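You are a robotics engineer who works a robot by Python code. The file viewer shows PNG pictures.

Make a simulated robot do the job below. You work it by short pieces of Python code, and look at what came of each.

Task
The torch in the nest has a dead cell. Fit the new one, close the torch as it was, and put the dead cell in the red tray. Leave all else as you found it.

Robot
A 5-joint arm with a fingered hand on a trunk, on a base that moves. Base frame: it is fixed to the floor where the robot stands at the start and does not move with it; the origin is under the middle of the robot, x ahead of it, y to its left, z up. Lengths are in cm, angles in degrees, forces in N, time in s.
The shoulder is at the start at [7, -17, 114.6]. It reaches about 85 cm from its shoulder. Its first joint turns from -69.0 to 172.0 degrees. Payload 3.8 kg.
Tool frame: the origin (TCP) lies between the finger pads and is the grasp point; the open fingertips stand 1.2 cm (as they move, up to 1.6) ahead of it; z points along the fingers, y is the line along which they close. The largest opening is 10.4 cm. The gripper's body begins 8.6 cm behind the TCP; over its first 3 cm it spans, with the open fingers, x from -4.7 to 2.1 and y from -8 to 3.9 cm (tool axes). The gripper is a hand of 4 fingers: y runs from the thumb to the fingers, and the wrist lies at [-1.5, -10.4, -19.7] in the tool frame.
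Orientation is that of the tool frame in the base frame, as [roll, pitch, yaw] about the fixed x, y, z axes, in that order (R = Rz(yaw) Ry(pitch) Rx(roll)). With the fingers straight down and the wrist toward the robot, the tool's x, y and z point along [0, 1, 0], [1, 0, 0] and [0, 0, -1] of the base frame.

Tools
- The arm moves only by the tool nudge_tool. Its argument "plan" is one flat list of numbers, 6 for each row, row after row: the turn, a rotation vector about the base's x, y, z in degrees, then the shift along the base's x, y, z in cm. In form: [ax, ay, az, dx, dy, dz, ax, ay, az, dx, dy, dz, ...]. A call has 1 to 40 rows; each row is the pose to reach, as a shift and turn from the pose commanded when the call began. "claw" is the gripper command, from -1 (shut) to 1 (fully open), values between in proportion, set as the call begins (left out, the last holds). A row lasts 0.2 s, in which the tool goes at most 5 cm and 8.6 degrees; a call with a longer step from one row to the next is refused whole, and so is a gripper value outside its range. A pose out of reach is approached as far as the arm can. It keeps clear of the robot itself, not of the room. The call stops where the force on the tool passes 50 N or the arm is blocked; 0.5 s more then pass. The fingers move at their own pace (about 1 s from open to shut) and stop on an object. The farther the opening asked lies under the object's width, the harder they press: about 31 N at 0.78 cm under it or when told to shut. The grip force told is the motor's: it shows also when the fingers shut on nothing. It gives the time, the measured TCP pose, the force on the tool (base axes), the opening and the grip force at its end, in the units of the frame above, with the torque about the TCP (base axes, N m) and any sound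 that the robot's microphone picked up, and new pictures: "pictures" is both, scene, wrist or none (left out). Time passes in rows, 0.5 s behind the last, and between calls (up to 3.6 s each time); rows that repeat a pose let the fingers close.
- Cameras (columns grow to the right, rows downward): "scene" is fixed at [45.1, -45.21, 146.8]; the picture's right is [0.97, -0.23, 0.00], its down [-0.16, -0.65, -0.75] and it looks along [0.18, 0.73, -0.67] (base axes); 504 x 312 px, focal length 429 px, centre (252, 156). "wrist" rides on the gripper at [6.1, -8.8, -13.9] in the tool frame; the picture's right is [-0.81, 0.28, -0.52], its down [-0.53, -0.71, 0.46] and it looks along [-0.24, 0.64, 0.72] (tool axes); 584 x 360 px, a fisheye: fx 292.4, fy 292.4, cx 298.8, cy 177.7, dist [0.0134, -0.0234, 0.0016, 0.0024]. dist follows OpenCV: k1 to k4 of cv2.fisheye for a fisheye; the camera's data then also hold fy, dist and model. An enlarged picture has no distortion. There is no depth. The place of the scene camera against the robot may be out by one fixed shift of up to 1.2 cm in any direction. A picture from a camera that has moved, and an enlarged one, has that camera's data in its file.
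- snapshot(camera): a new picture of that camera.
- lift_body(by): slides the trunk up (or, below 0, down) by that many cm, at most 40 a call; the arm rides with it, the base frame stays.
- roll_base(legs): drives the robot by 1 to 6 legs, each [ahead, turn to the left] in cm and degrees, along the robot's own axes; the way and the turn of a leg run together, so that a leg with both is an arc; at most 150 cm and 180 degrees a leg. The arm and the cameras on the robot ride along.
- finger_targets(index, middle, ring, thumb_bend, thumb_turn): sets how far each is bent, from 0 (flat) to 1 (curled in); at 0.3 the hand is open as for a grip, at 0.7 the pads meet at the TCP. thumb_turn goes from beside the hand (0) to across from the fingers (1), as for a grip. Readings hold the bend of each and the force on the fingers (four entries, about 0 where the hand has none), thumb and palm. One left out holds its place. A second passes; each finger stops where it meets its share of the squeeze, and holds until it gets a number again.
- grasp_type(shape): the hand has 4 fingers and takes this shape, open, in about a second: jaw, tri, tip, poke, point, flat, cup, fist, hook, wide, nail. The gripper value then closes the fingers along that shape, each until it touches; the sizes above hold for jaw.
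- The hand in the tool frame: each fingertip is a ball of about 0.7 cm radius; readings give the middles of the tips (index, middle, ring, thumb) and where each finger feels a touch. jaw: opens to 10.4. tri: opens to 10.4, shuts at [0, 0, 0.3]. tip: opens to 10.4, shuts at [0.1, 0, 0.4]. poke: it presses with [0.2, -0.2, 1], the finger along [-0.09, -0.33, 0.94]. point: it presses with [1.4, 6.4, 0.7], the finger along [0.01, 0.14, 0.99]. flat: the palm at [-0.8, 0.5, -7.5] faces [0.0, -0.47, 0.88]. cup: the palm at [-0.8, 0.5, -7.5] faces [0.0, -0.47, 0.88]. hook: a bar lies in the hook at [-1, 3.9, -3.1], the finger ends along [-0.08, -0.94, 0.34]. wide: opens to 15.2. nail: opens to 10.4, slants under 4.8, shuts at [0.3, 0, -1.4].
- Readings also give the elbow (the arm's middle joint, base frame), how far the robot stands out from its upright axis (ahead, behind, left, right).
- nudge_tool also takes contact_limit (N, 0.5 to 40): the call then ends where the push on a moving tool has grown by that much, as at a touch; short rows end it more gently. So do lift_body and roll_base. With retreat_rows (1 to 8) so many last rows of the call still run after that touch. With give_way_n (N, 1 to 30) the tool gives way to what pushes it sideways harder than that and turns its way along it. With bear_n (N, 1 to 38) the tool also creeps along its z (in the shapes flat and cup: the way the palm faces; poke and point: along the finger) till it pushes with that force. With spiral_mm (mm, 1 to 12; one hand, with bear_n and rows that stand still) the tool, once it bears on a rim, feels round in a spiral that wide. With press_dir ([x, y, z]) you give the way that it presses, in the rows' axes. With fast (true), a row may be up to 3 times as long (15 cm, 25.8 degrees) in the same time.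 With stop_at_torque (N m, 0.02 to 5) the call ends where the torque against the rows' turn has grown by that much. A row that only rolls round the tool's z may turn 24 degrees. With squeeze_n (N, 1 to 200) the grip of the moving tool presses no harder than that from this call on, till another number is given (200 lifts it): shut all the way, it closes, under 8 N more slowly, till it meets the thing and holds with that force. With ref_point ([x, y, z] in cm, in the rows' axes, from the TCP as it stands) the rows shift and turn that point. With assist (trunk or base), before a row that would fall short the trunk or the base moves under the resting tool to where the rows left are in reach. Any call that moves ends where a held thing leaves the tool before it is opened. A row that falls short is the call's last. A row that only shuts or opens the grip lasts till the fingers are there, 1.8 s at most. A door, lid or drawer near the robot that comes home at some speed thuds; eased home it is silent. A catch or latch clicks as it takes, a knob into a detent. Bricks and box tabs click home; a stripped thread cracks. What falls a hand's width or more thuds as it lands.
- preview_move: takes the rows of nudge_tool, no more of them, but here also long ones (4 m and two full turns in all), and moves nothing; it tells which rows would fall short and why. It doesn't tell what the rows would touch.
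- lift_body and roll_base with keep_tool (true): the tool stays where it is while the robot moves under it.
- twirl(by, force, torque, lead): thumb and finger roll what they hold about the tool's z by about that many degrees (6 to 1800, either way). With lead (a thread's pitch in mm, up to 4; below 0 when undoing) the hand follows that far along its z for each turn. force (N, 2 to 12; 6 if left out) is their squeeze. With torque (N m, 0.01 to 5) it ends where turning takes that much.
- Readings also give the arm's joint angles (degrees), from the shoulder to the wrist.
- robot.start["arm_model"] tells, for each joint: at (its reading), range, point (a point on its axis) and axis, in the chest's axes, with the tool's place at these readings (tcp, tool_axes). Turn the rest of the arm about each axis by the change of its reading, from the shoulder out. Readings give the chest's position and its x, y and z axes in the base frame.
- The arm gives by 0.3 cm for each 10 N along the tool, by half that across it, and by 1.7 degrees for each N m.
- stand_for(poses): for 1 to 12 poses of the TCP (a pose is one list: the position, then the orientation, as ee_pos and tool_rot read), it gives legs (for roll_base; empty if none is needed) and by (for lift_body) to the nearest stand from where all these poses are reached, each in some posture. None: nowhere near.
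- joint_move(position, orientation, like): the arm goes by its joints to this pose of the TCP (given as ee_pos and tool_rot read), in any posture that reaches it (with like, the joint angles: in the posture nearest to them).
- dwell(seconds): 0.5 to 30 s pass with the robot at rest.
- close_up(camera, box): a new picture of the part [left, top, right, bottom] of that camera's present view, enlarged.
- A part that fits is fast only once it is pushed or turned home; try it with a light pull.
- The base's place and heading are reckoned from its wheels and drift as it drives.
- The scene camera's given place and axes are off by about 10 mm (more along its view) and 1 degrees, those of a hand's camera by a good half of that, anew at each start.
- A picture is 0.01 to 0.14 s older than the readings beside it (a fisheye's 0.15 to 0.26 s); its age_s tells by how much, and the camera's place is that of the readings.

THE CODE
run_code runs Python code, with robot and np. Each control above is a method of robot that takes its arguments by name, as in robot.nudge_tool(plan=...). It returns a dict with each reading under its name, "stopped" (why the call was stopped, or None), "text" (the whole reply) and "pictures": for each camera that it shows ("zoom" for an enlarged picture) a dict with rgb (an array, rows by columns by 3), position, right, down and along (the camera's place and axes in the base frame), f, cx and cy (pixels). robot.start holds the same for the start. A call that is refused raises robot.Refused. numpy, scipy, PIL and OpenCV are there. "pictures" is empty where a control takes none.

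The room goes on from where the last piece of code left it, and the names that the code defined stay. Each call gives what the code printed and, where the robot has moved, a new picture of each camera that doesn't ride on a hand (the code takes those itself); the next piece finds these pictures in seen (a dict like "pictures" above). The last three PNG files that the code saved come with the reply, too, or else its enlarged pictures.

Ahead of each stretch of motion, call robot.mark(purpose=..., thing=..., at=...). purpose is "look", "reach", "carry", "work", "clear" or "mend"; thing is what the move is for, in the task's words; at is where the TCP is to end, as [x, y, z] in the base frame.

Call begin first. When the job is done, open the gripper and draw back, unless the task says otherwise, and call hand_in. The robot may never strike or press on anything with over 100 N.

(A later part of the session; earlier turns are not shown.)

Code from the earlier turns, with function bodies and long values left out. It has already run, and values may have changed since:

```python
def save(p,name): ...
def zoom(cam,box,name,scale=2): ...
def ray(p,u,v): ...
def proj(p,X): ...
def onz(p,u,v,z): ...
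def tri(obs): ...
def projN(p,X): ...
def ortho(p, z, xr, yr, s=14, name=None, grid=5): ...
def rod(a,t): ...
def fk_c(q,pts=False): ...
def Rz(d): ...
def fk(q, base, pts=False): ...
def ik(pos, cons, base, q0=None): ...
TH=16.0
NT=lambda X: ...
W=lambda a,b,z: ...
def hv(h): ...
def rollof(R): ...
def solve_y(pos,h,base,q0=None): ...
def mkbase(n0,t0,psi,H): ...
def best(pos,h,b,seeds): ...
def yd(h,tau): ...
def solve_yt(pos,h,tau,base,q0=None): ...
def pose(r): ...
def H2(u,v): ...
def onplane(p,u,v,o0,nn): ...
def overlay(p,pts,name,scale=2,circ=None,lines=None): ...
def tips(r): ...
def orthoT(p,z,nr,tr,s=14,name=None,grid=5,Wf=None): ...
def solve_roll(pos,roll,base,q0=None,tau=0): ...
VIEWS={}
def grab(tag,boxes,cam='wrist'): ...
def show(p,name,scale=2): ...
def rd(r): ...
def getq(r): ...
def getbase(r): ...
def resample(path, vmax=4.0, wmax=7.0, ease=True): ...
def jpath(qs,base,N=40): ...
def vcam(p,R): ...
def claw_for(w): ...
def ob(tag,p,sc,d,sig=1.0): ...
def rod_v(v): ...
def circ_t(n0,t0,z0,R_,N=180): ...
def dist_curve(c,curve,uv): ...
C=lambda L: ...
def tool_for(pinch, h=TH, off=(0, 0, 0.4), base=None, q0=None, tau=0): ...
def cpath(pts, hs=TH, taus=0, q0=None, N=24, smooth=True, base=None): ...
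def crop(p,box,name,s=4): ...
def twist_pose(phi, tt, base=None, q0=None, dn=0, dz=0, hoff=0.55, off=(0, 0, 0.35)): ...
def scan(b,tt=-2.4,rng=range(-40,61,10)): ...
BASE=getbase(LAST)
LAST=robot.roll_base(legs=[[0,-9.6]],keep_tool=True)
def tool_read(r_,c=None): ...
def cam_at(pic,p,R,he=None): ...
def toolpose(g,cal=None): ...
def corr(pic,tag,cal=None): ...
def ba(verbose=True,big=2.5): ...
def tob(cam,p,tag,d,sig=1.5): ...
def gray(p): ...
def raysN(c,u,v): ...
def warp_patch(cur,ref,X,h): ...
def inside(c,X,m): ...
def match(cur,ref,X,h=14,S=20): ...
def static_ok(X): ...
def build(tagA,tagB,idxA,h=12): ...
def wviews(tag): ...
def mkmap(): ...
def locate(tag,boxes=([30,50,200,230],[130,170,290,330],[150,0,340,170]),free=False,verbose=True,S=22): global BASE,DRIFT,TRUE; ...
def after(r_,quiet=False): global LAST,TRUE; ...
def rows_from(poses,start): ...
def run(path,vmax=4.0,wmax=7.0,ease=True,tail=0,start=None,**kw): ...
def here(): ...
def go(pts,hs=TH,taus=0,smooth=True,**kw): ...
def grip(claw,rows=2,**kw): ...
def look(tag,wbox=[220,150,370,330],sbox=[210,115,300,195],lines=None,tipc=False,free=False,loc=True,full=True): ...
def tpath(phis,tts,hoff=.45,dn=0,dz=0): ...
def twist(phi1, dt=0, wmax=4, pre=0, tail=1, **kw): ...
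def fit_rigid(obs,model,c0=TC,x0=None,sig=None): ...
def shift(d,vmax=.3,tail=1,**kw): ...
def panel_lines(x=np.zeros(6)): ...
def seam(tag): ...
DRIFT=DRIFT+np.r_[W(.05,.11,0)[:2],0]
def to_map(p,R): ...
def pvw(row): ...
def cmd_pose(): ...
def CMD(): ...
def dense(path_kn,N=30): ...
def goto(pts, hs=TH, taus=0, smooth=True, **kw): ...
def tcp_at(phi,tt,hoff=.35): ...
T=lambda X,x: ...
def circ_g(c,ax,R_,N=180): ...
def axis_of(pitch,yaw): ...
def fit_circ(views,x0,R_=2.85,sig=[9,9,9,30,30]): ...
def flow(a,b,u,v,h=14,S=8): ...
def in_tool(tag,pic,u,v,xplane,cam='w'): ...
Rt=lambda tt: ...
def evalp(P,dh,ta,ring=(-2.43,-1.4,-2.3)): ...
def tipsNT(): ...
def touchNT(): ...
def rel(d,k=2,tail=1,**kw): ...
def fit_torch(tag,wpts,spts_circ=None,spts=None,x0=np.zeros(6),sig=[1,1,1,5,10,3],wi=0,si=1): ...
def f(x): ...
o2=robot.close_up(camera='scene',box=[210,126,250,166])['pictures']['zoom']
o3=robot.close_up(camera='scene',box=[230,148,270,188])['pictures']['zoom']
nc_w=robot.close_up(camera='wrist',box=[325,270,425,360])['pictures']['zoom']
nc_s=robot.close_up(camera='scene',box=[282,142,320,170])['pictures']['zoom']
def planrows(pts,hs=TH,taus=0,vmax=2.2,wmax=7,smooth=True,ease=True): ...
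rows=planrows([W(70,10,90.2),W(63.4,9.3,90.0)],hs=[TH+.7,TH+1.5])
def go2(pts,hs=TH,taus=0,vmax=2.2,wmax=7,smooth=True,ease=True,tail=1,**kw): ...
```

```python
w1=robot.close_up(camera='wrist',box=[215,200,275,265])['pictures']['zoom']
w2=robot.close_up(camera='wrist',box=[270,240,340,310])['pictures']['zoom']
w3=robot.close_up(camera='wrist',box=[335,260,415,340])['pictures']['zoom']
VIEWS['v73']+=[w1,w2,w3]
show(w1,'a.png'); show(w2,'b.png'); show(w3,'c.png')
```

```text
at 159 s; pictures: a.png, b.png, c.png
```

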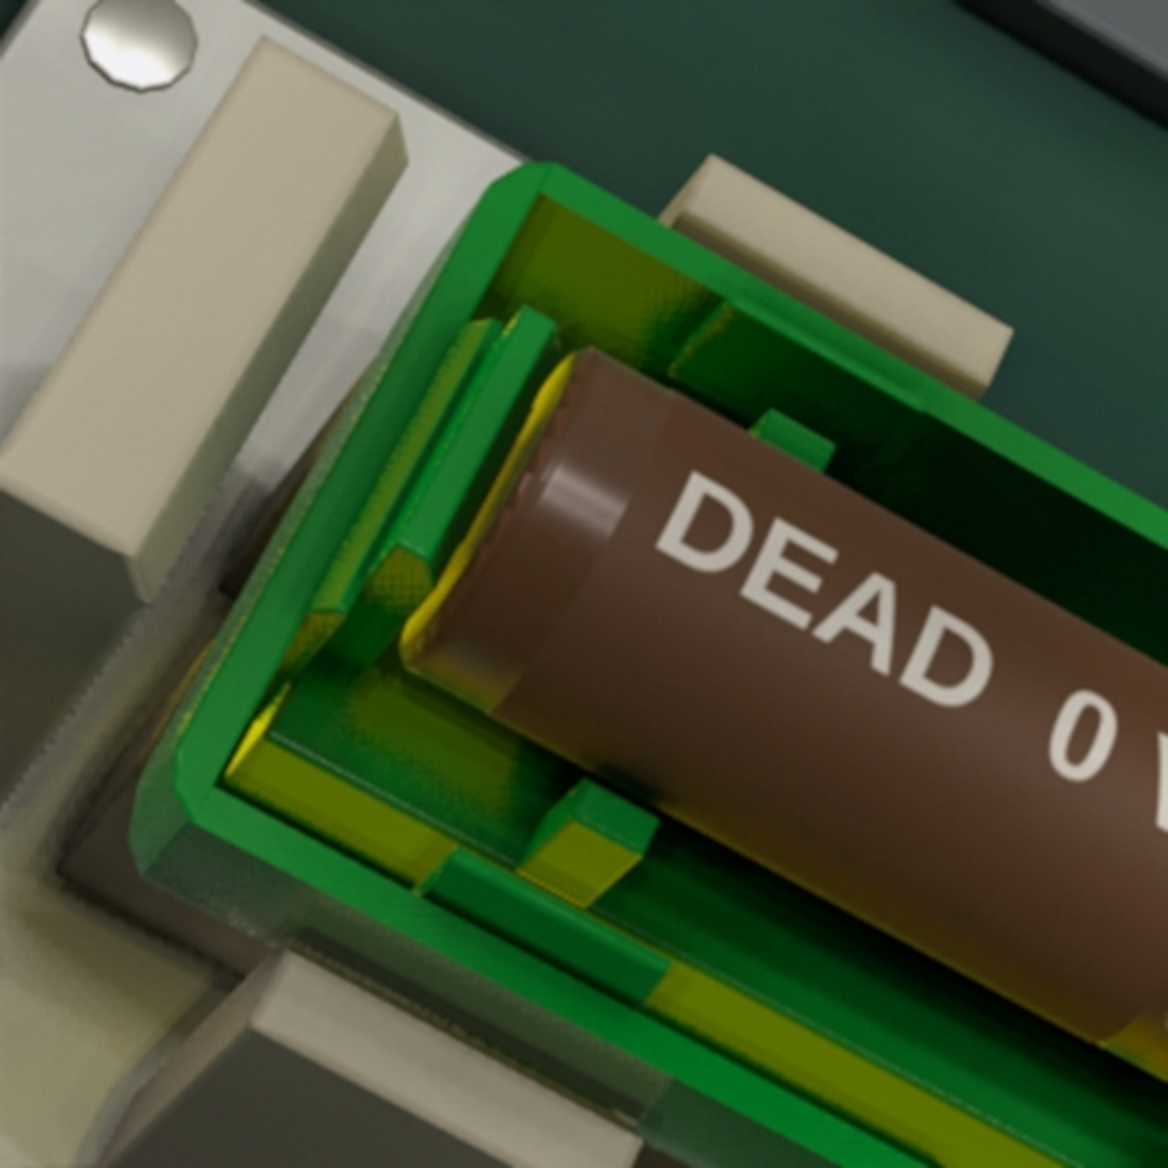

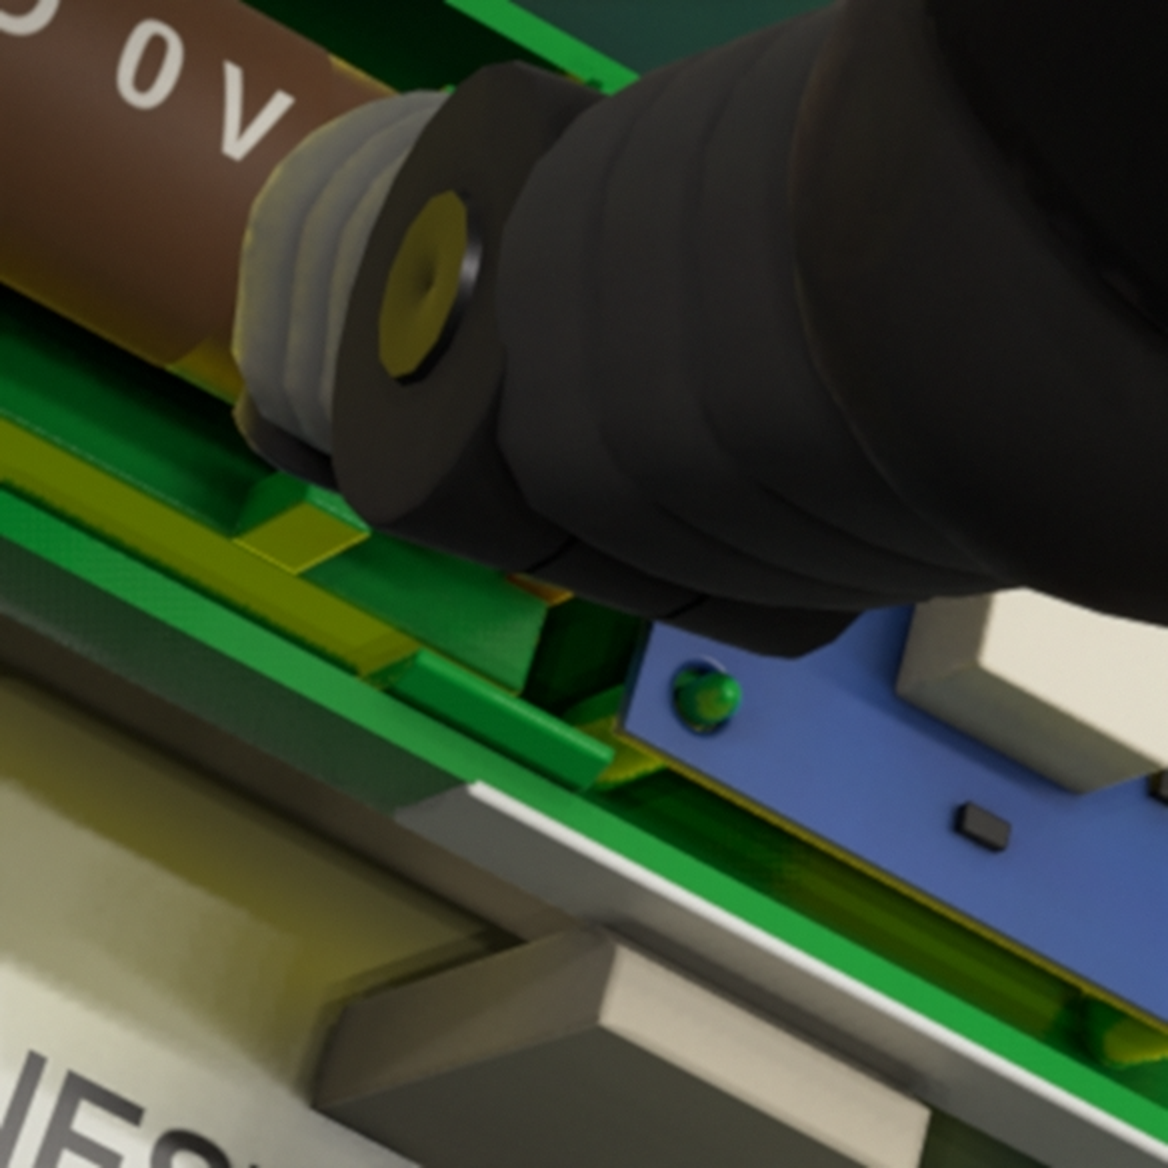

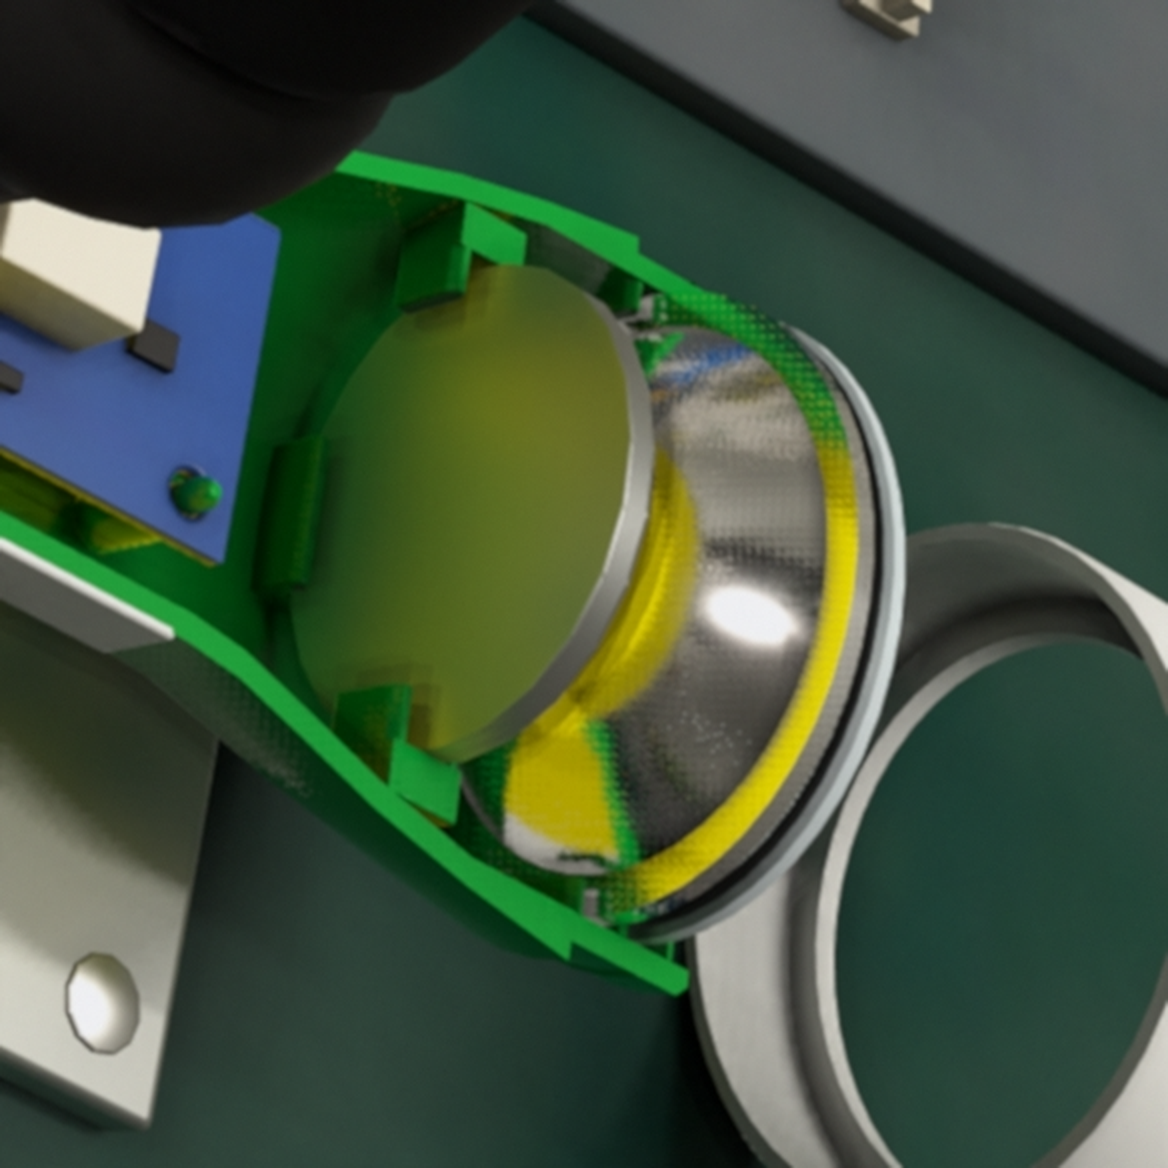

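```python
S2=corr(o2,'s'); S3=corr(o3,'s'); C1=corr(w1,'v73'); C2=corr(w2,'v73'); C3=corr(w3,'v73')
obs={'0':((S2,492,176),(C2,150,64)),'Vapex':((S2,497,204),(C2,236,158)),
'inRN':((S2,274,143),(C1,220,785)),'inRF':((S2,490,70),(C1,542,194)),
'rplateN':((S2,346,85),(C1,424,560)),'rplateF':((S2,434,55),(C1,556,326)),
'clipRN':((S2,368,181),(C1,614,817)),'clipFN':((S2,491,332),(C2,335,512)),'clipRF':((S2,506,133),(C1,795,442)),
'padB':((S2,474,418),(C2,468,791)),'pcbRN':((S2,552,448),(C2,622,727)),'pegR':((S2,583,438),(C2,715,697)),
'padF':((S3,325,279),(C3,168,640)),'pegF':((S3,397,246),(C3,204,492)),'frontN':((S3,467,502),(C3,680,994)),
'stopN':((S2,284,69),(C1,133,555)),'postN':((S2,313,289),(C1,625,1168))}
OP={}
for k,(a,b) in obs.items():
    X,e=tri([(a[0],*H2(*a[1:])),(b[0],*H2(*b[1:]))]); OP[k]=NT(X); print(k,NT(X),e, 'w@84.66',NT(onz(b[0],*H2(*b[1:]),84.66)))
for nm,u,v in [('redN',570,352),('redF',661,320),('redNb',572,434)]:
    for z in (85.4,85.6,85.8,84.2): print(nm,z,NT(onz(S2,*H2(u,v),z)))
```

```text
0 [63.19  9.61 85.78] [0.01, 0.01] w@84.66 [63.78  9.32 84.66]
Vapex [62.97  9.01 85.79] [0.01, 0.01] w@84.66 [63.54  8.67 84.66]
inRN [61.36 13.19 84.59] [0.01, 0.01] w@84.66 [61.33 13.2  84.66]
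inRF [64.99 13.22 84.58] [0.03, 0.03] w@84.66 [64.98 13.22 84.66]
rplateN [62.47 12.93 85.45] [0.01, 0.01] w@84.66 [62.84 12.85 84.66]
rplateF [63.9  12.9  85.47] [0.0, 0.0] w@84.66 [64.34 12.82 84.66]
clipRN [62.05 11.43 84.84] [0.0, 0.0] w@84.66 [62.13 11.4  84.66]
clipFN [62.03  7.52 84.83] [0.04, 0.04] w@84.66 [62.06  7.47 84.66]
clipRF [64.33 11.44 84.85] [0.01, 0.01] w@84.66 [64.45 11.41 84.66]
padB [61.12  6.25 84.58] [0.0, 0.0] w@84.66 [61.09  6.28 84.66]
pcbRN [61.92  5.41 84.33] [0.0, 0.0] w@84.66 [61.78  5.55 84.66]
pegR [62.21  5.06 84.63] [0.03, 0.03] w@84.66 [62.17  5.08 84.66]
padF [61.16  1.46 84.52] [0.01, 0.01] w@84.66 [61.09  1.55 84.66]
pegF [62.25  1.45 84.62] [0.03, 0.03] w@84.66 [62.21  1.48 84.66]
frontN [60.64 -3.36 84.62] [0.06, 0.06] w@84.66 [60.56 -3.3  84.66]
stopN [61.98 14.12 85.08] [0.03, 0.03] w@84.66 [62.13 14.11 84.66]
postN [60.74 10.5  84.06] [0.08, 0.08] w@84.66 [60.62 10.61 84.66]
redN 85.4 [62.55  6.   85.4 ]
redN 85.6 [62.44  5.79 85.6 ]
redN 85.8 [62.34  5.58 85.8 ]
redN 84.2 [63.18  7.26 84.2 ]
redF 85.4 [63.99  5.99 85.4 ]
redF 85.6 [63.88  5.78 85.6 ]
redF 85.8 [63.77  5.57 85.8 ]
redF 84.2 [64.65  7.25 84.2 ]
redNb 85.4 [61.76  4.44 85.4 ]
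redNb 85.6 [61.65  4.23 85.6 ]
redNb 85.8 [61.55  4.03 85.8 ]
redNb 84.2 [62.37  5.66 84.2 ]
at 159 s; pictures: none, as the robot has not moved
```

```python
robot.mark(purpose='reach',thing='dead cell',at=[float(x) for x in W(63.18,8.3,84.8)])
r=after(robot.grasp_type(shape='nail'))
r=go2([W(63.3,8.6,88.6),W(63.18,8.3,87.3)],hs=[TH+.5,TH],vmax=.7,tail=2,claw=claw_for(2.9))
TAX=np.array([63.18,84.9]); tipsNT(); print(LAST['bend'],LAST['fingertips'])
look('v74',wbox=[235,165,355,295],sbox=[208,112,268,170],tipc=True)
```

```text
t 160.4 stopped: None | map [63.61  9.24 90.09] yaw 1.4 roll 3.1 tilt 0.2
  F [0.34 0.84 0.2 ] tq [ 0.02 -0.03  0.  ] w 9.49 ff [0.0, 0.1, 0.1, 0.0, 0.0, 0.1] q [ -5.4  -5.  113.4 -71.4  -3. ] H 137.83 tips [-0.02, 5.49, 0.36] [0.06, -5.72, 0.15]
t 163.0 stopped: None | map [63.11  8.35 87.24] yaw -0.2 roll 2.8 tilt -0.0
  F [0.39 0.62 0.6 ] tq [-0.03  0.01  0.03] w 2.93 ff [0.1, 0.1, 0.0, 0.0, 0.0, 0.0] q [ -7.2  -3.6 109.4 -65.2  -1.2] H 137.83 tips [0.18, 2.17, -1.38] [0.26, -2.3, -1.49]
  > mean force: [-0.1, -0.08, 0.18]
  aim [63.18  8.3  87.3 ] roll 2.9
index [65.28  8.46 88.62] r 4.27 ang 29.4
middle [62.66  7.22 92.05] r 7.17 ang -4.1
ring [62.34  5.57 92.68] r 7.82 ang -6.2
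thumb [60.81  8.55 88.74] r 4.51 ang -31.7
[0.71, 0.93, 0.95, 0.5, 1.0] [[0.18, 2.17, -1.38], [-0.9, -0.44, -4.86], [-2.52, -0.76, -5.57], [0.26, -2.3, -1.49]]
locate v74 n 35 inl 32 med 0.41 corr [0.04 0.01 0.02] [ 0.06  0.06 -0.01] -> NT [63.11  8.39 87.24] yaw -0.17 roll 2.87 tilt -0.00
at 163 s; pictures: scene, a.png, b.png, c.png
```

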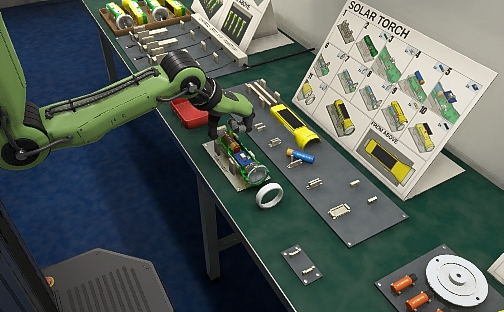

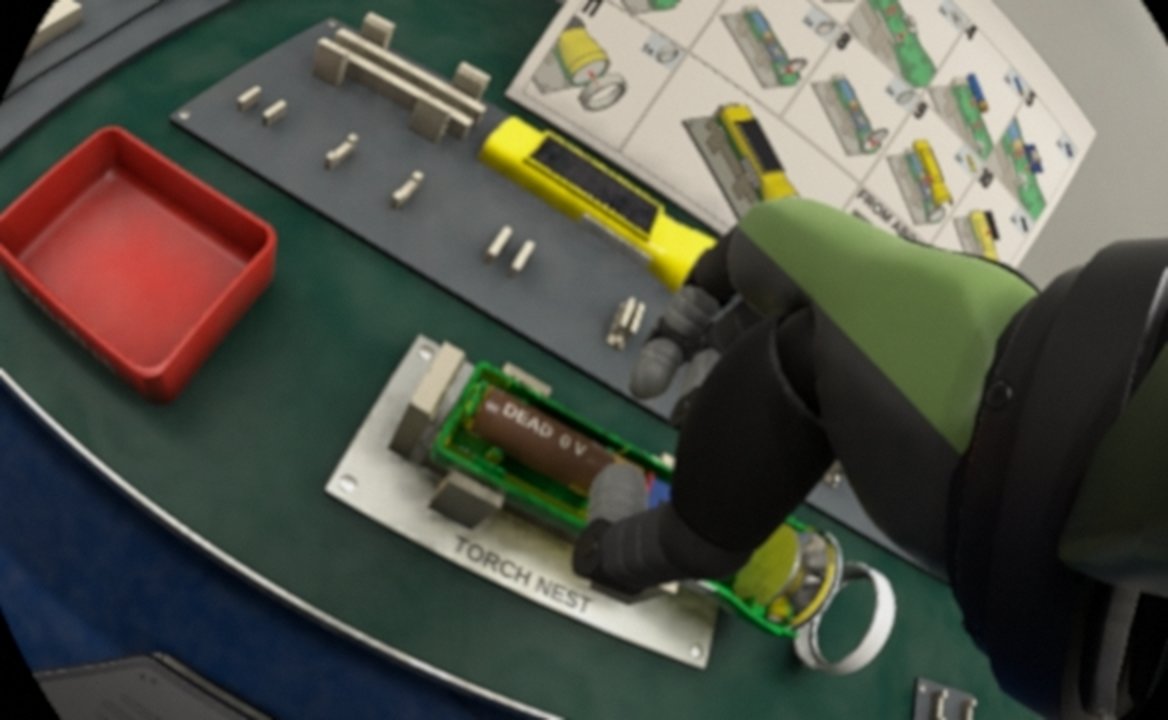

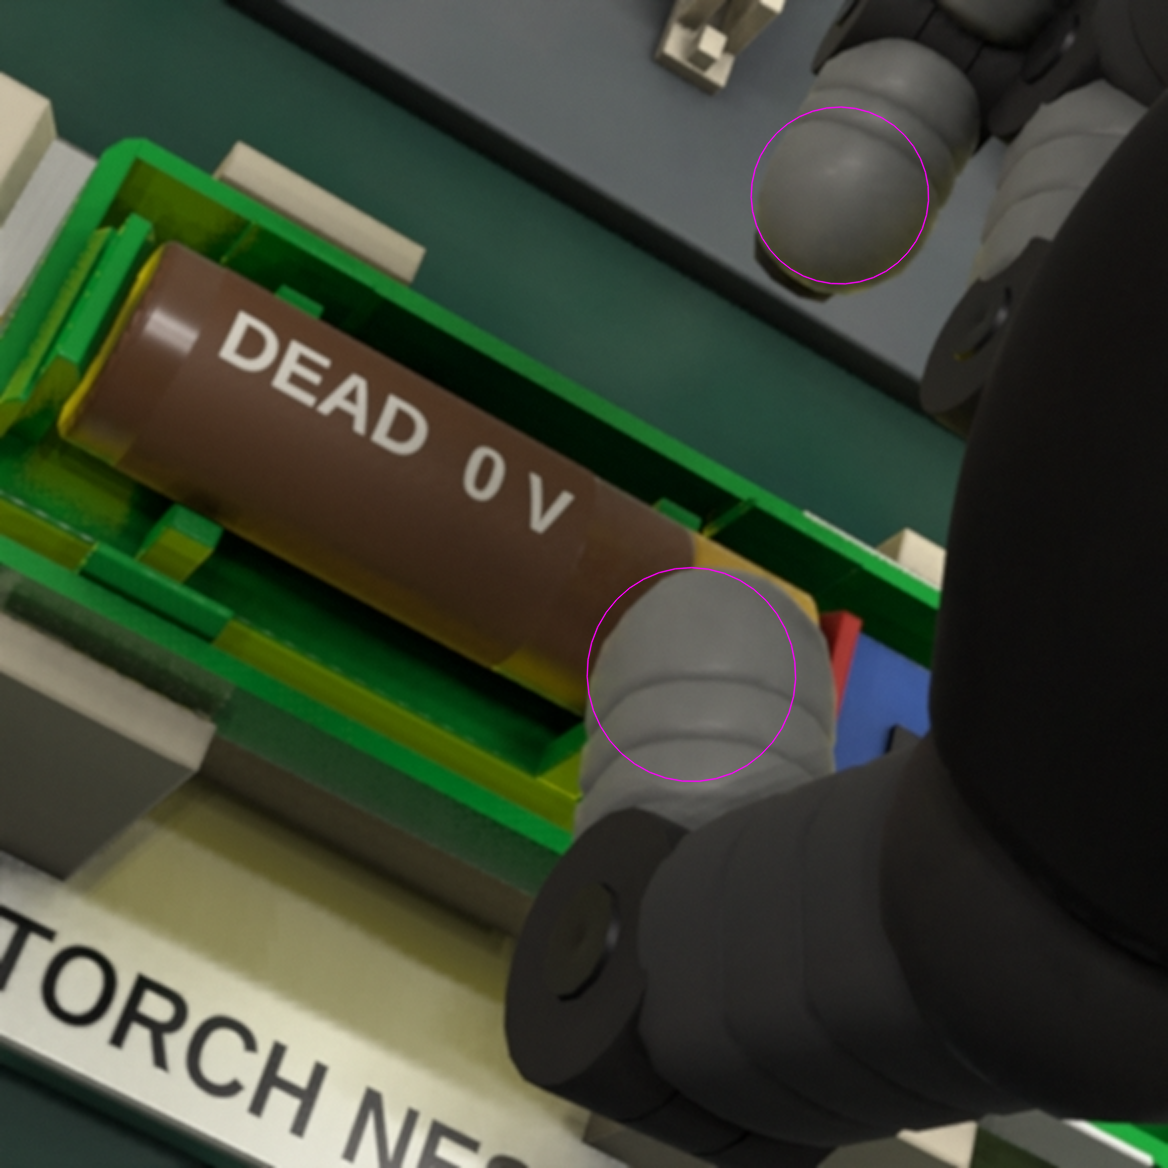

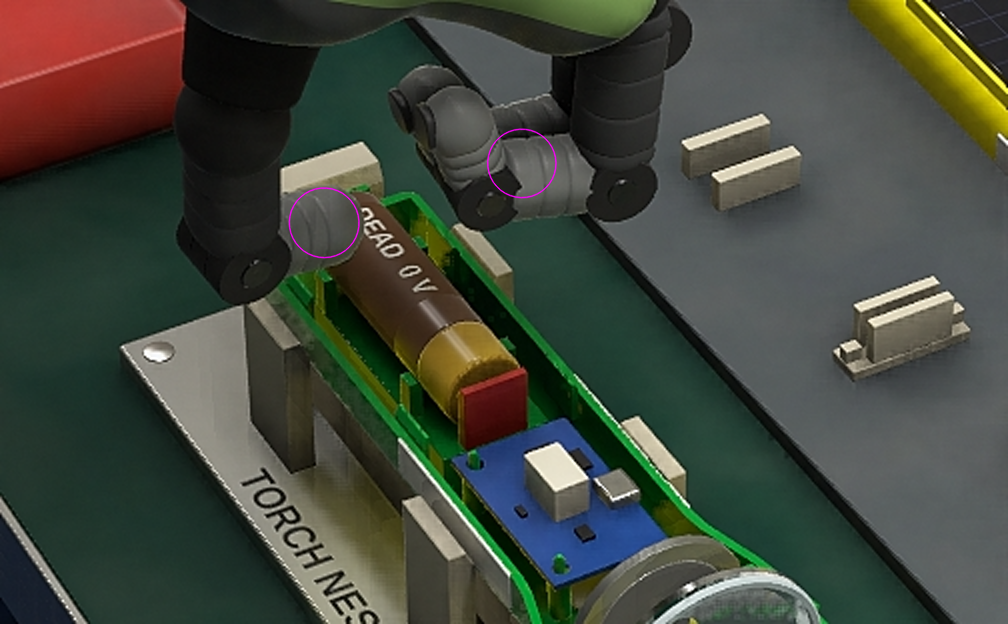

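```python
Sv=corr(VIEWS['v74'][1],'s'); Wv=corr(VIEWS['v74'][0],'v74'); pp,RR=TRUE
def on_toolx(c,u,v,x):
    o,d=ray(c,*H2(u,v)); o_=RR.T@(o-pp); d_=RR.T@d; return (o_+d_*(x-o_[0])/d_[0]).round(2)
print('ring DIP',on_toolx(Sv,490,200,-3.3),'ring PIP',on_toolx(Sv,620,192,-3.3))
print('thumb IP disc',on_toolx(Sv,256,273,-.55), 'wrist',on_toolx(Wv,590,940,1.05))
print('middle DIP disc',on_toolx(Wv,978,335,-.15), 'index DIP disc',on_toolx(Wv,850,10,.95))
w4=robot.close_up(camera='wrist',box=[290,140,380,230])['pictures']['zoom']; show(w4,'a.png')
s4=robot.close_up(camera='scene',box=[208,112,258,144])['pictures']['zoom']; overlay(corr(s4,'s'),[],'b.png',circ=[(pp+RR@np.array(f_),.7) for f_ in LAST['fingertips']])
C4=corr(w4,'v74')
```

```text
ring DIP [-3.3  -0.41 -4.04] ring PIP [-3.3  2.5 -3.1]
thumb IP disc [-0.55 -4.2  -1.53] wrist [ 1.05 -4.93 -2.94]
middle DIP disc [-0.15 -0.07 -3.43] index DIP disc [ 0.95  3.09 -2.24]
at 163 s; pictures: a.png, b.png
```

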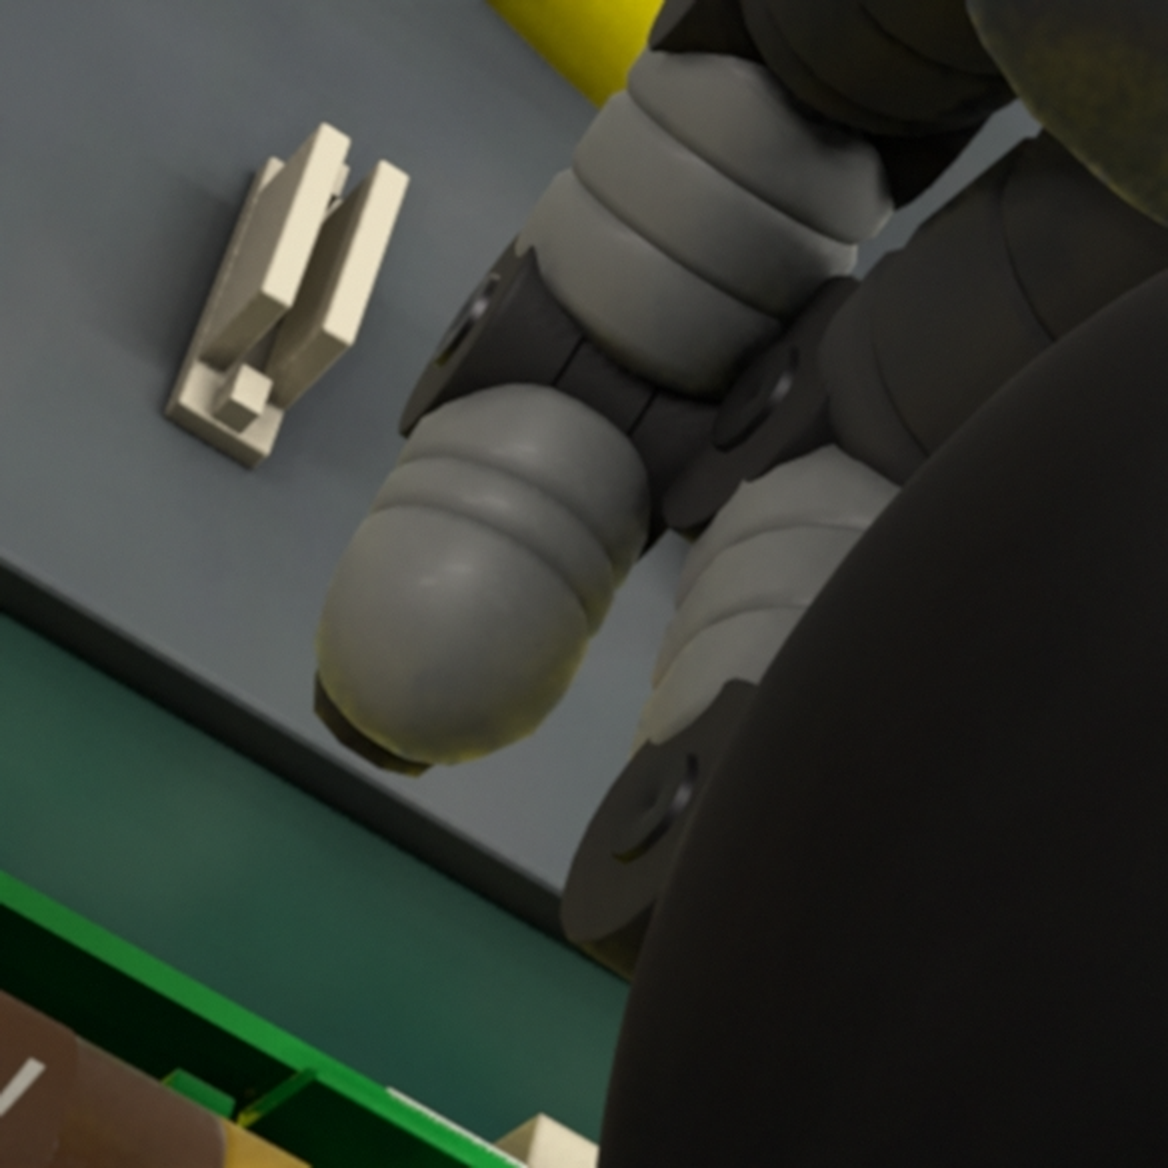

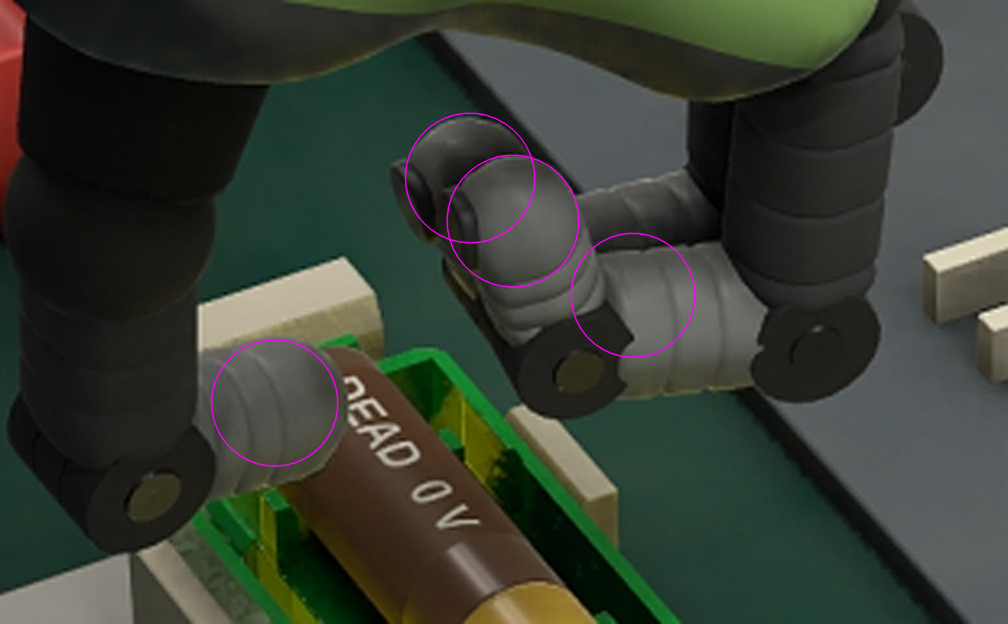

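```python
r=rel(W(.12,0,-3.65)-W(0,0,0),k=9,tail=1,contact_limit=2.5,claw=claw_for(2.3))
tipsNT(); touchNT(); print(LAST['bend'],LAST['fingertips'])
look('v75',wbox=[250,150,370,280],sbox=[208,122,268,170],tipc=True)
```

```text
t 165.6 stopped: stopped in row 10: the force on the tool changed by as much as was asked; the commanded pose now lies on the row's line, as far along as the tool got | map [63.21  8.42 83.85] yaw -0.2 roll 2.7 tilt -0.1
  F [-0.1   0.03  0.7 ] tq [-0.02 -0.03 -0.03] w 2.38 ff [0.9, 0.1, 0.0, 0.0, 0.0, 0.1] q [ -7.3  -3.4 102.6 -58.3  -1.1] H 137.83 tips [0.28, 1.9, -1.41] [0.14, -1.99, -1.48]
  > touch: [[0.39, 2.01, -0.71], -, -, -]
  > stopped in row 10: the force on the tool changed by as much as was asked; the commanded pose now lies on the row's line, as far along as the tool got
index [65.11  8.62 85.27] r 1.96 ang 79.1
middle [62.72  7.34 88.47] r 3.60 ang -7.4
ring [62.43  5.64 89.29] r 4.45 ang -9.7
thumb [61.22  8.49 85.33] r 2.01 ang -77.7
touch index [65.22  8.77 84.58] r 2.06 ang 99.0
[0.72, 0.93, 0.95, 0.5, 1.0] [[0.28, 1.9, -1.41], [-0.86, -0.48, -4.67], [-2.52, -0.76, -5.57], [0.14, -1.99, -1.48]]
locate v75 n 29 inl 27 med 0.49 corr [-0.01  0.03  0.  ] [ 0.02  0.1  -0.08] -> NT [63.21  8.48 83.81] yaw -0.27 roll 2.77 tilt -0.01
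at 166 s; pictures: scene, a.png, b.png, c.png
```

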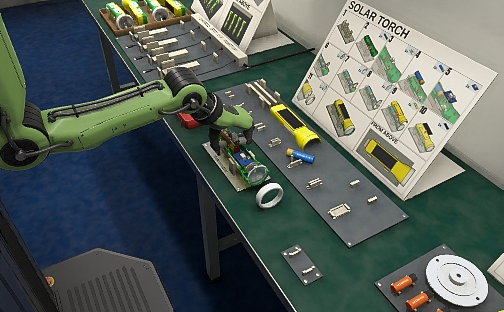

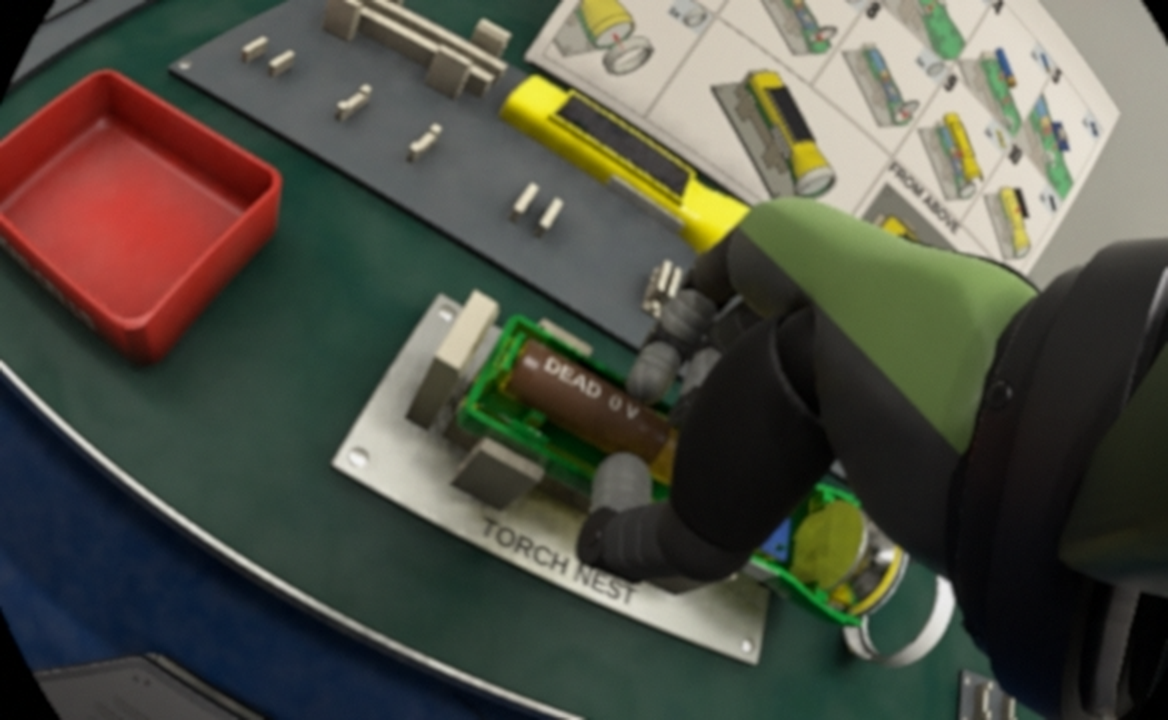

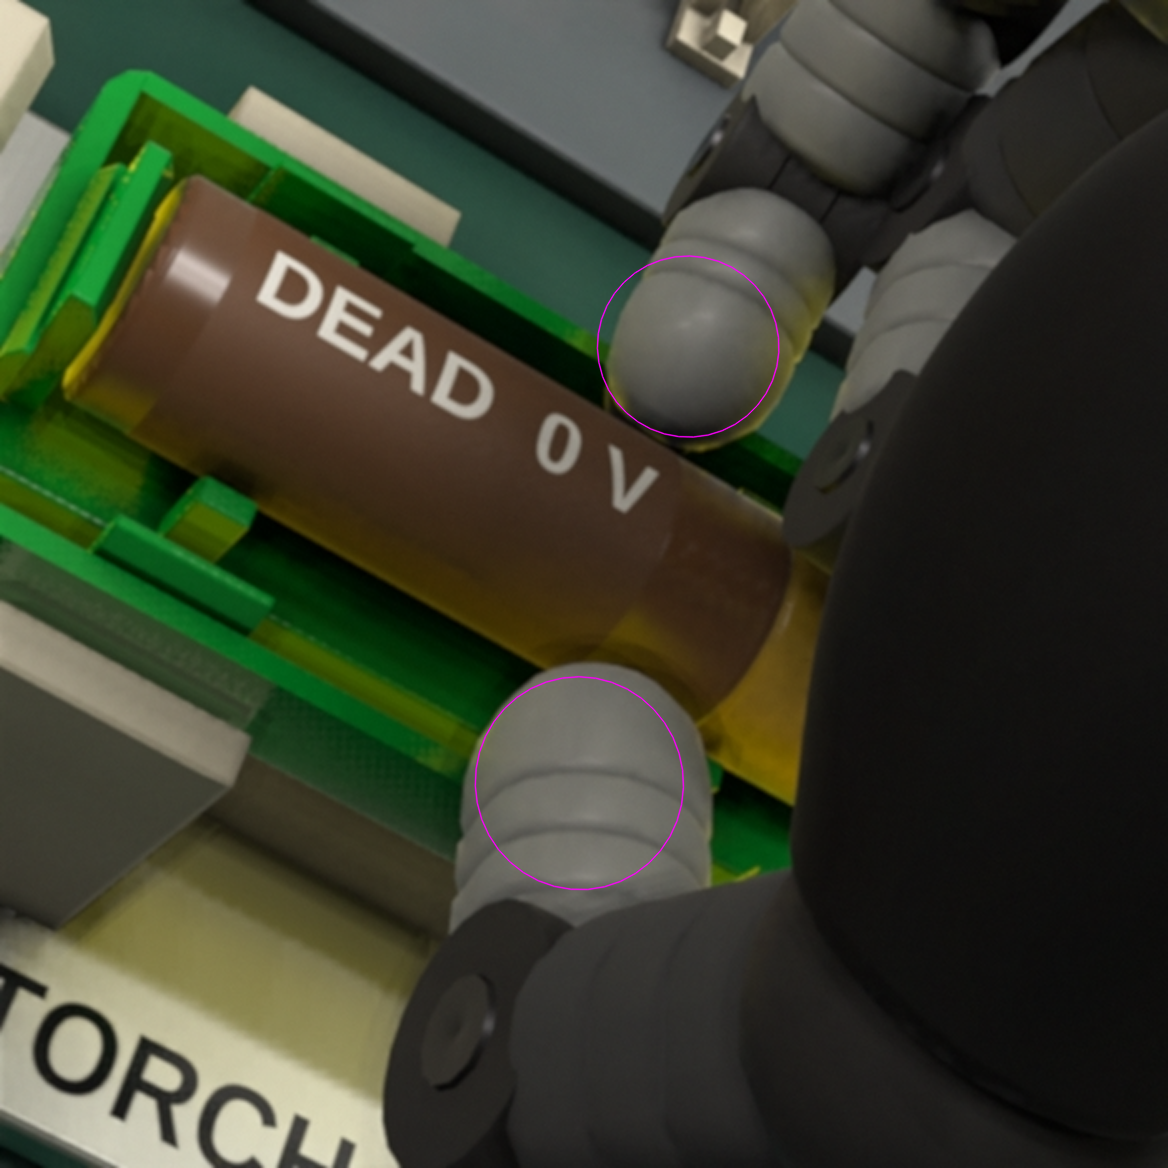

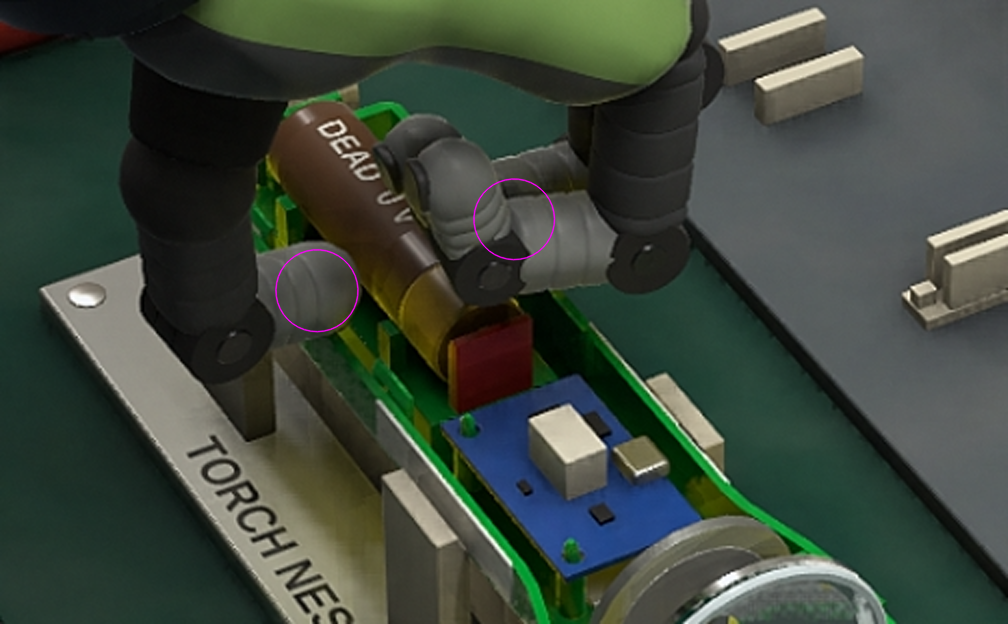

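```python
r=rel(np.array([0,0,-.1]),k=1,tail=4,claw=-1,squeeze_n=8)
tipsNT(); touchNT(); print(LAST['bend'],LAST['fingertips'])
look('v76',wbox=[250,150,370,280],sbox=[208,122,268,170],tipc=False)
```

```text
t 167.1 stopped: None | map [63.37  8.46 83.84] yaw -0.2 roll 2.7 tilt -0.1
  F [1.88 0.4  1.2 ] tq [0.02 0.   0.04] w 1.29 ff [7.4, 0.0, 0.1, 0.1, 5.7, 0.0] q [ -7.2  -3.4 102.5 -58.2  -1.1] H 137.84 tips [0.3, 1.43, -1.38] [0.32, -1.46, -1.58]
  > mean force: [1.22, 0.15, 0.96]
  > touch: [[0.08, 0.84, -0.91], -, -, [-0.04, -0.88, -1.08]]
index [64.79  8.69 85.23] r 1.65 ang 78.3
middle [62.94  7.36 89.07] r 4.18 ang -3.3
ring [62.67  5.65 89.73] r 4.86 ang -6.0
thumb [61.9   8.72 85.43] r 1.38 ang -67.5
touch index [64.2   8.5  84.75] r 1.03 ang 98.2
touch thumb [62.48  8.38 84.91] r 0.70 ang -88.9
[0.73, 0.97, 0.99, 0.5, 1.0] [[0.3, 1.43, -1.38], [-0.86, -0.41, -5.28], [-2.54, -0.67, -6.02], [0.32, -1.46, -1.58]]
locate v76 n 30 inl 27 med 0.50 corr [-0.09  0.   -0.05] [ 0.01  0.11 -0.09] -> NT [63.26  8.47 83.76] yaw -0.26 roll 2.73 tilt -0.01
at 167 s; pictures: scene, a.png, b.png, c.png
```

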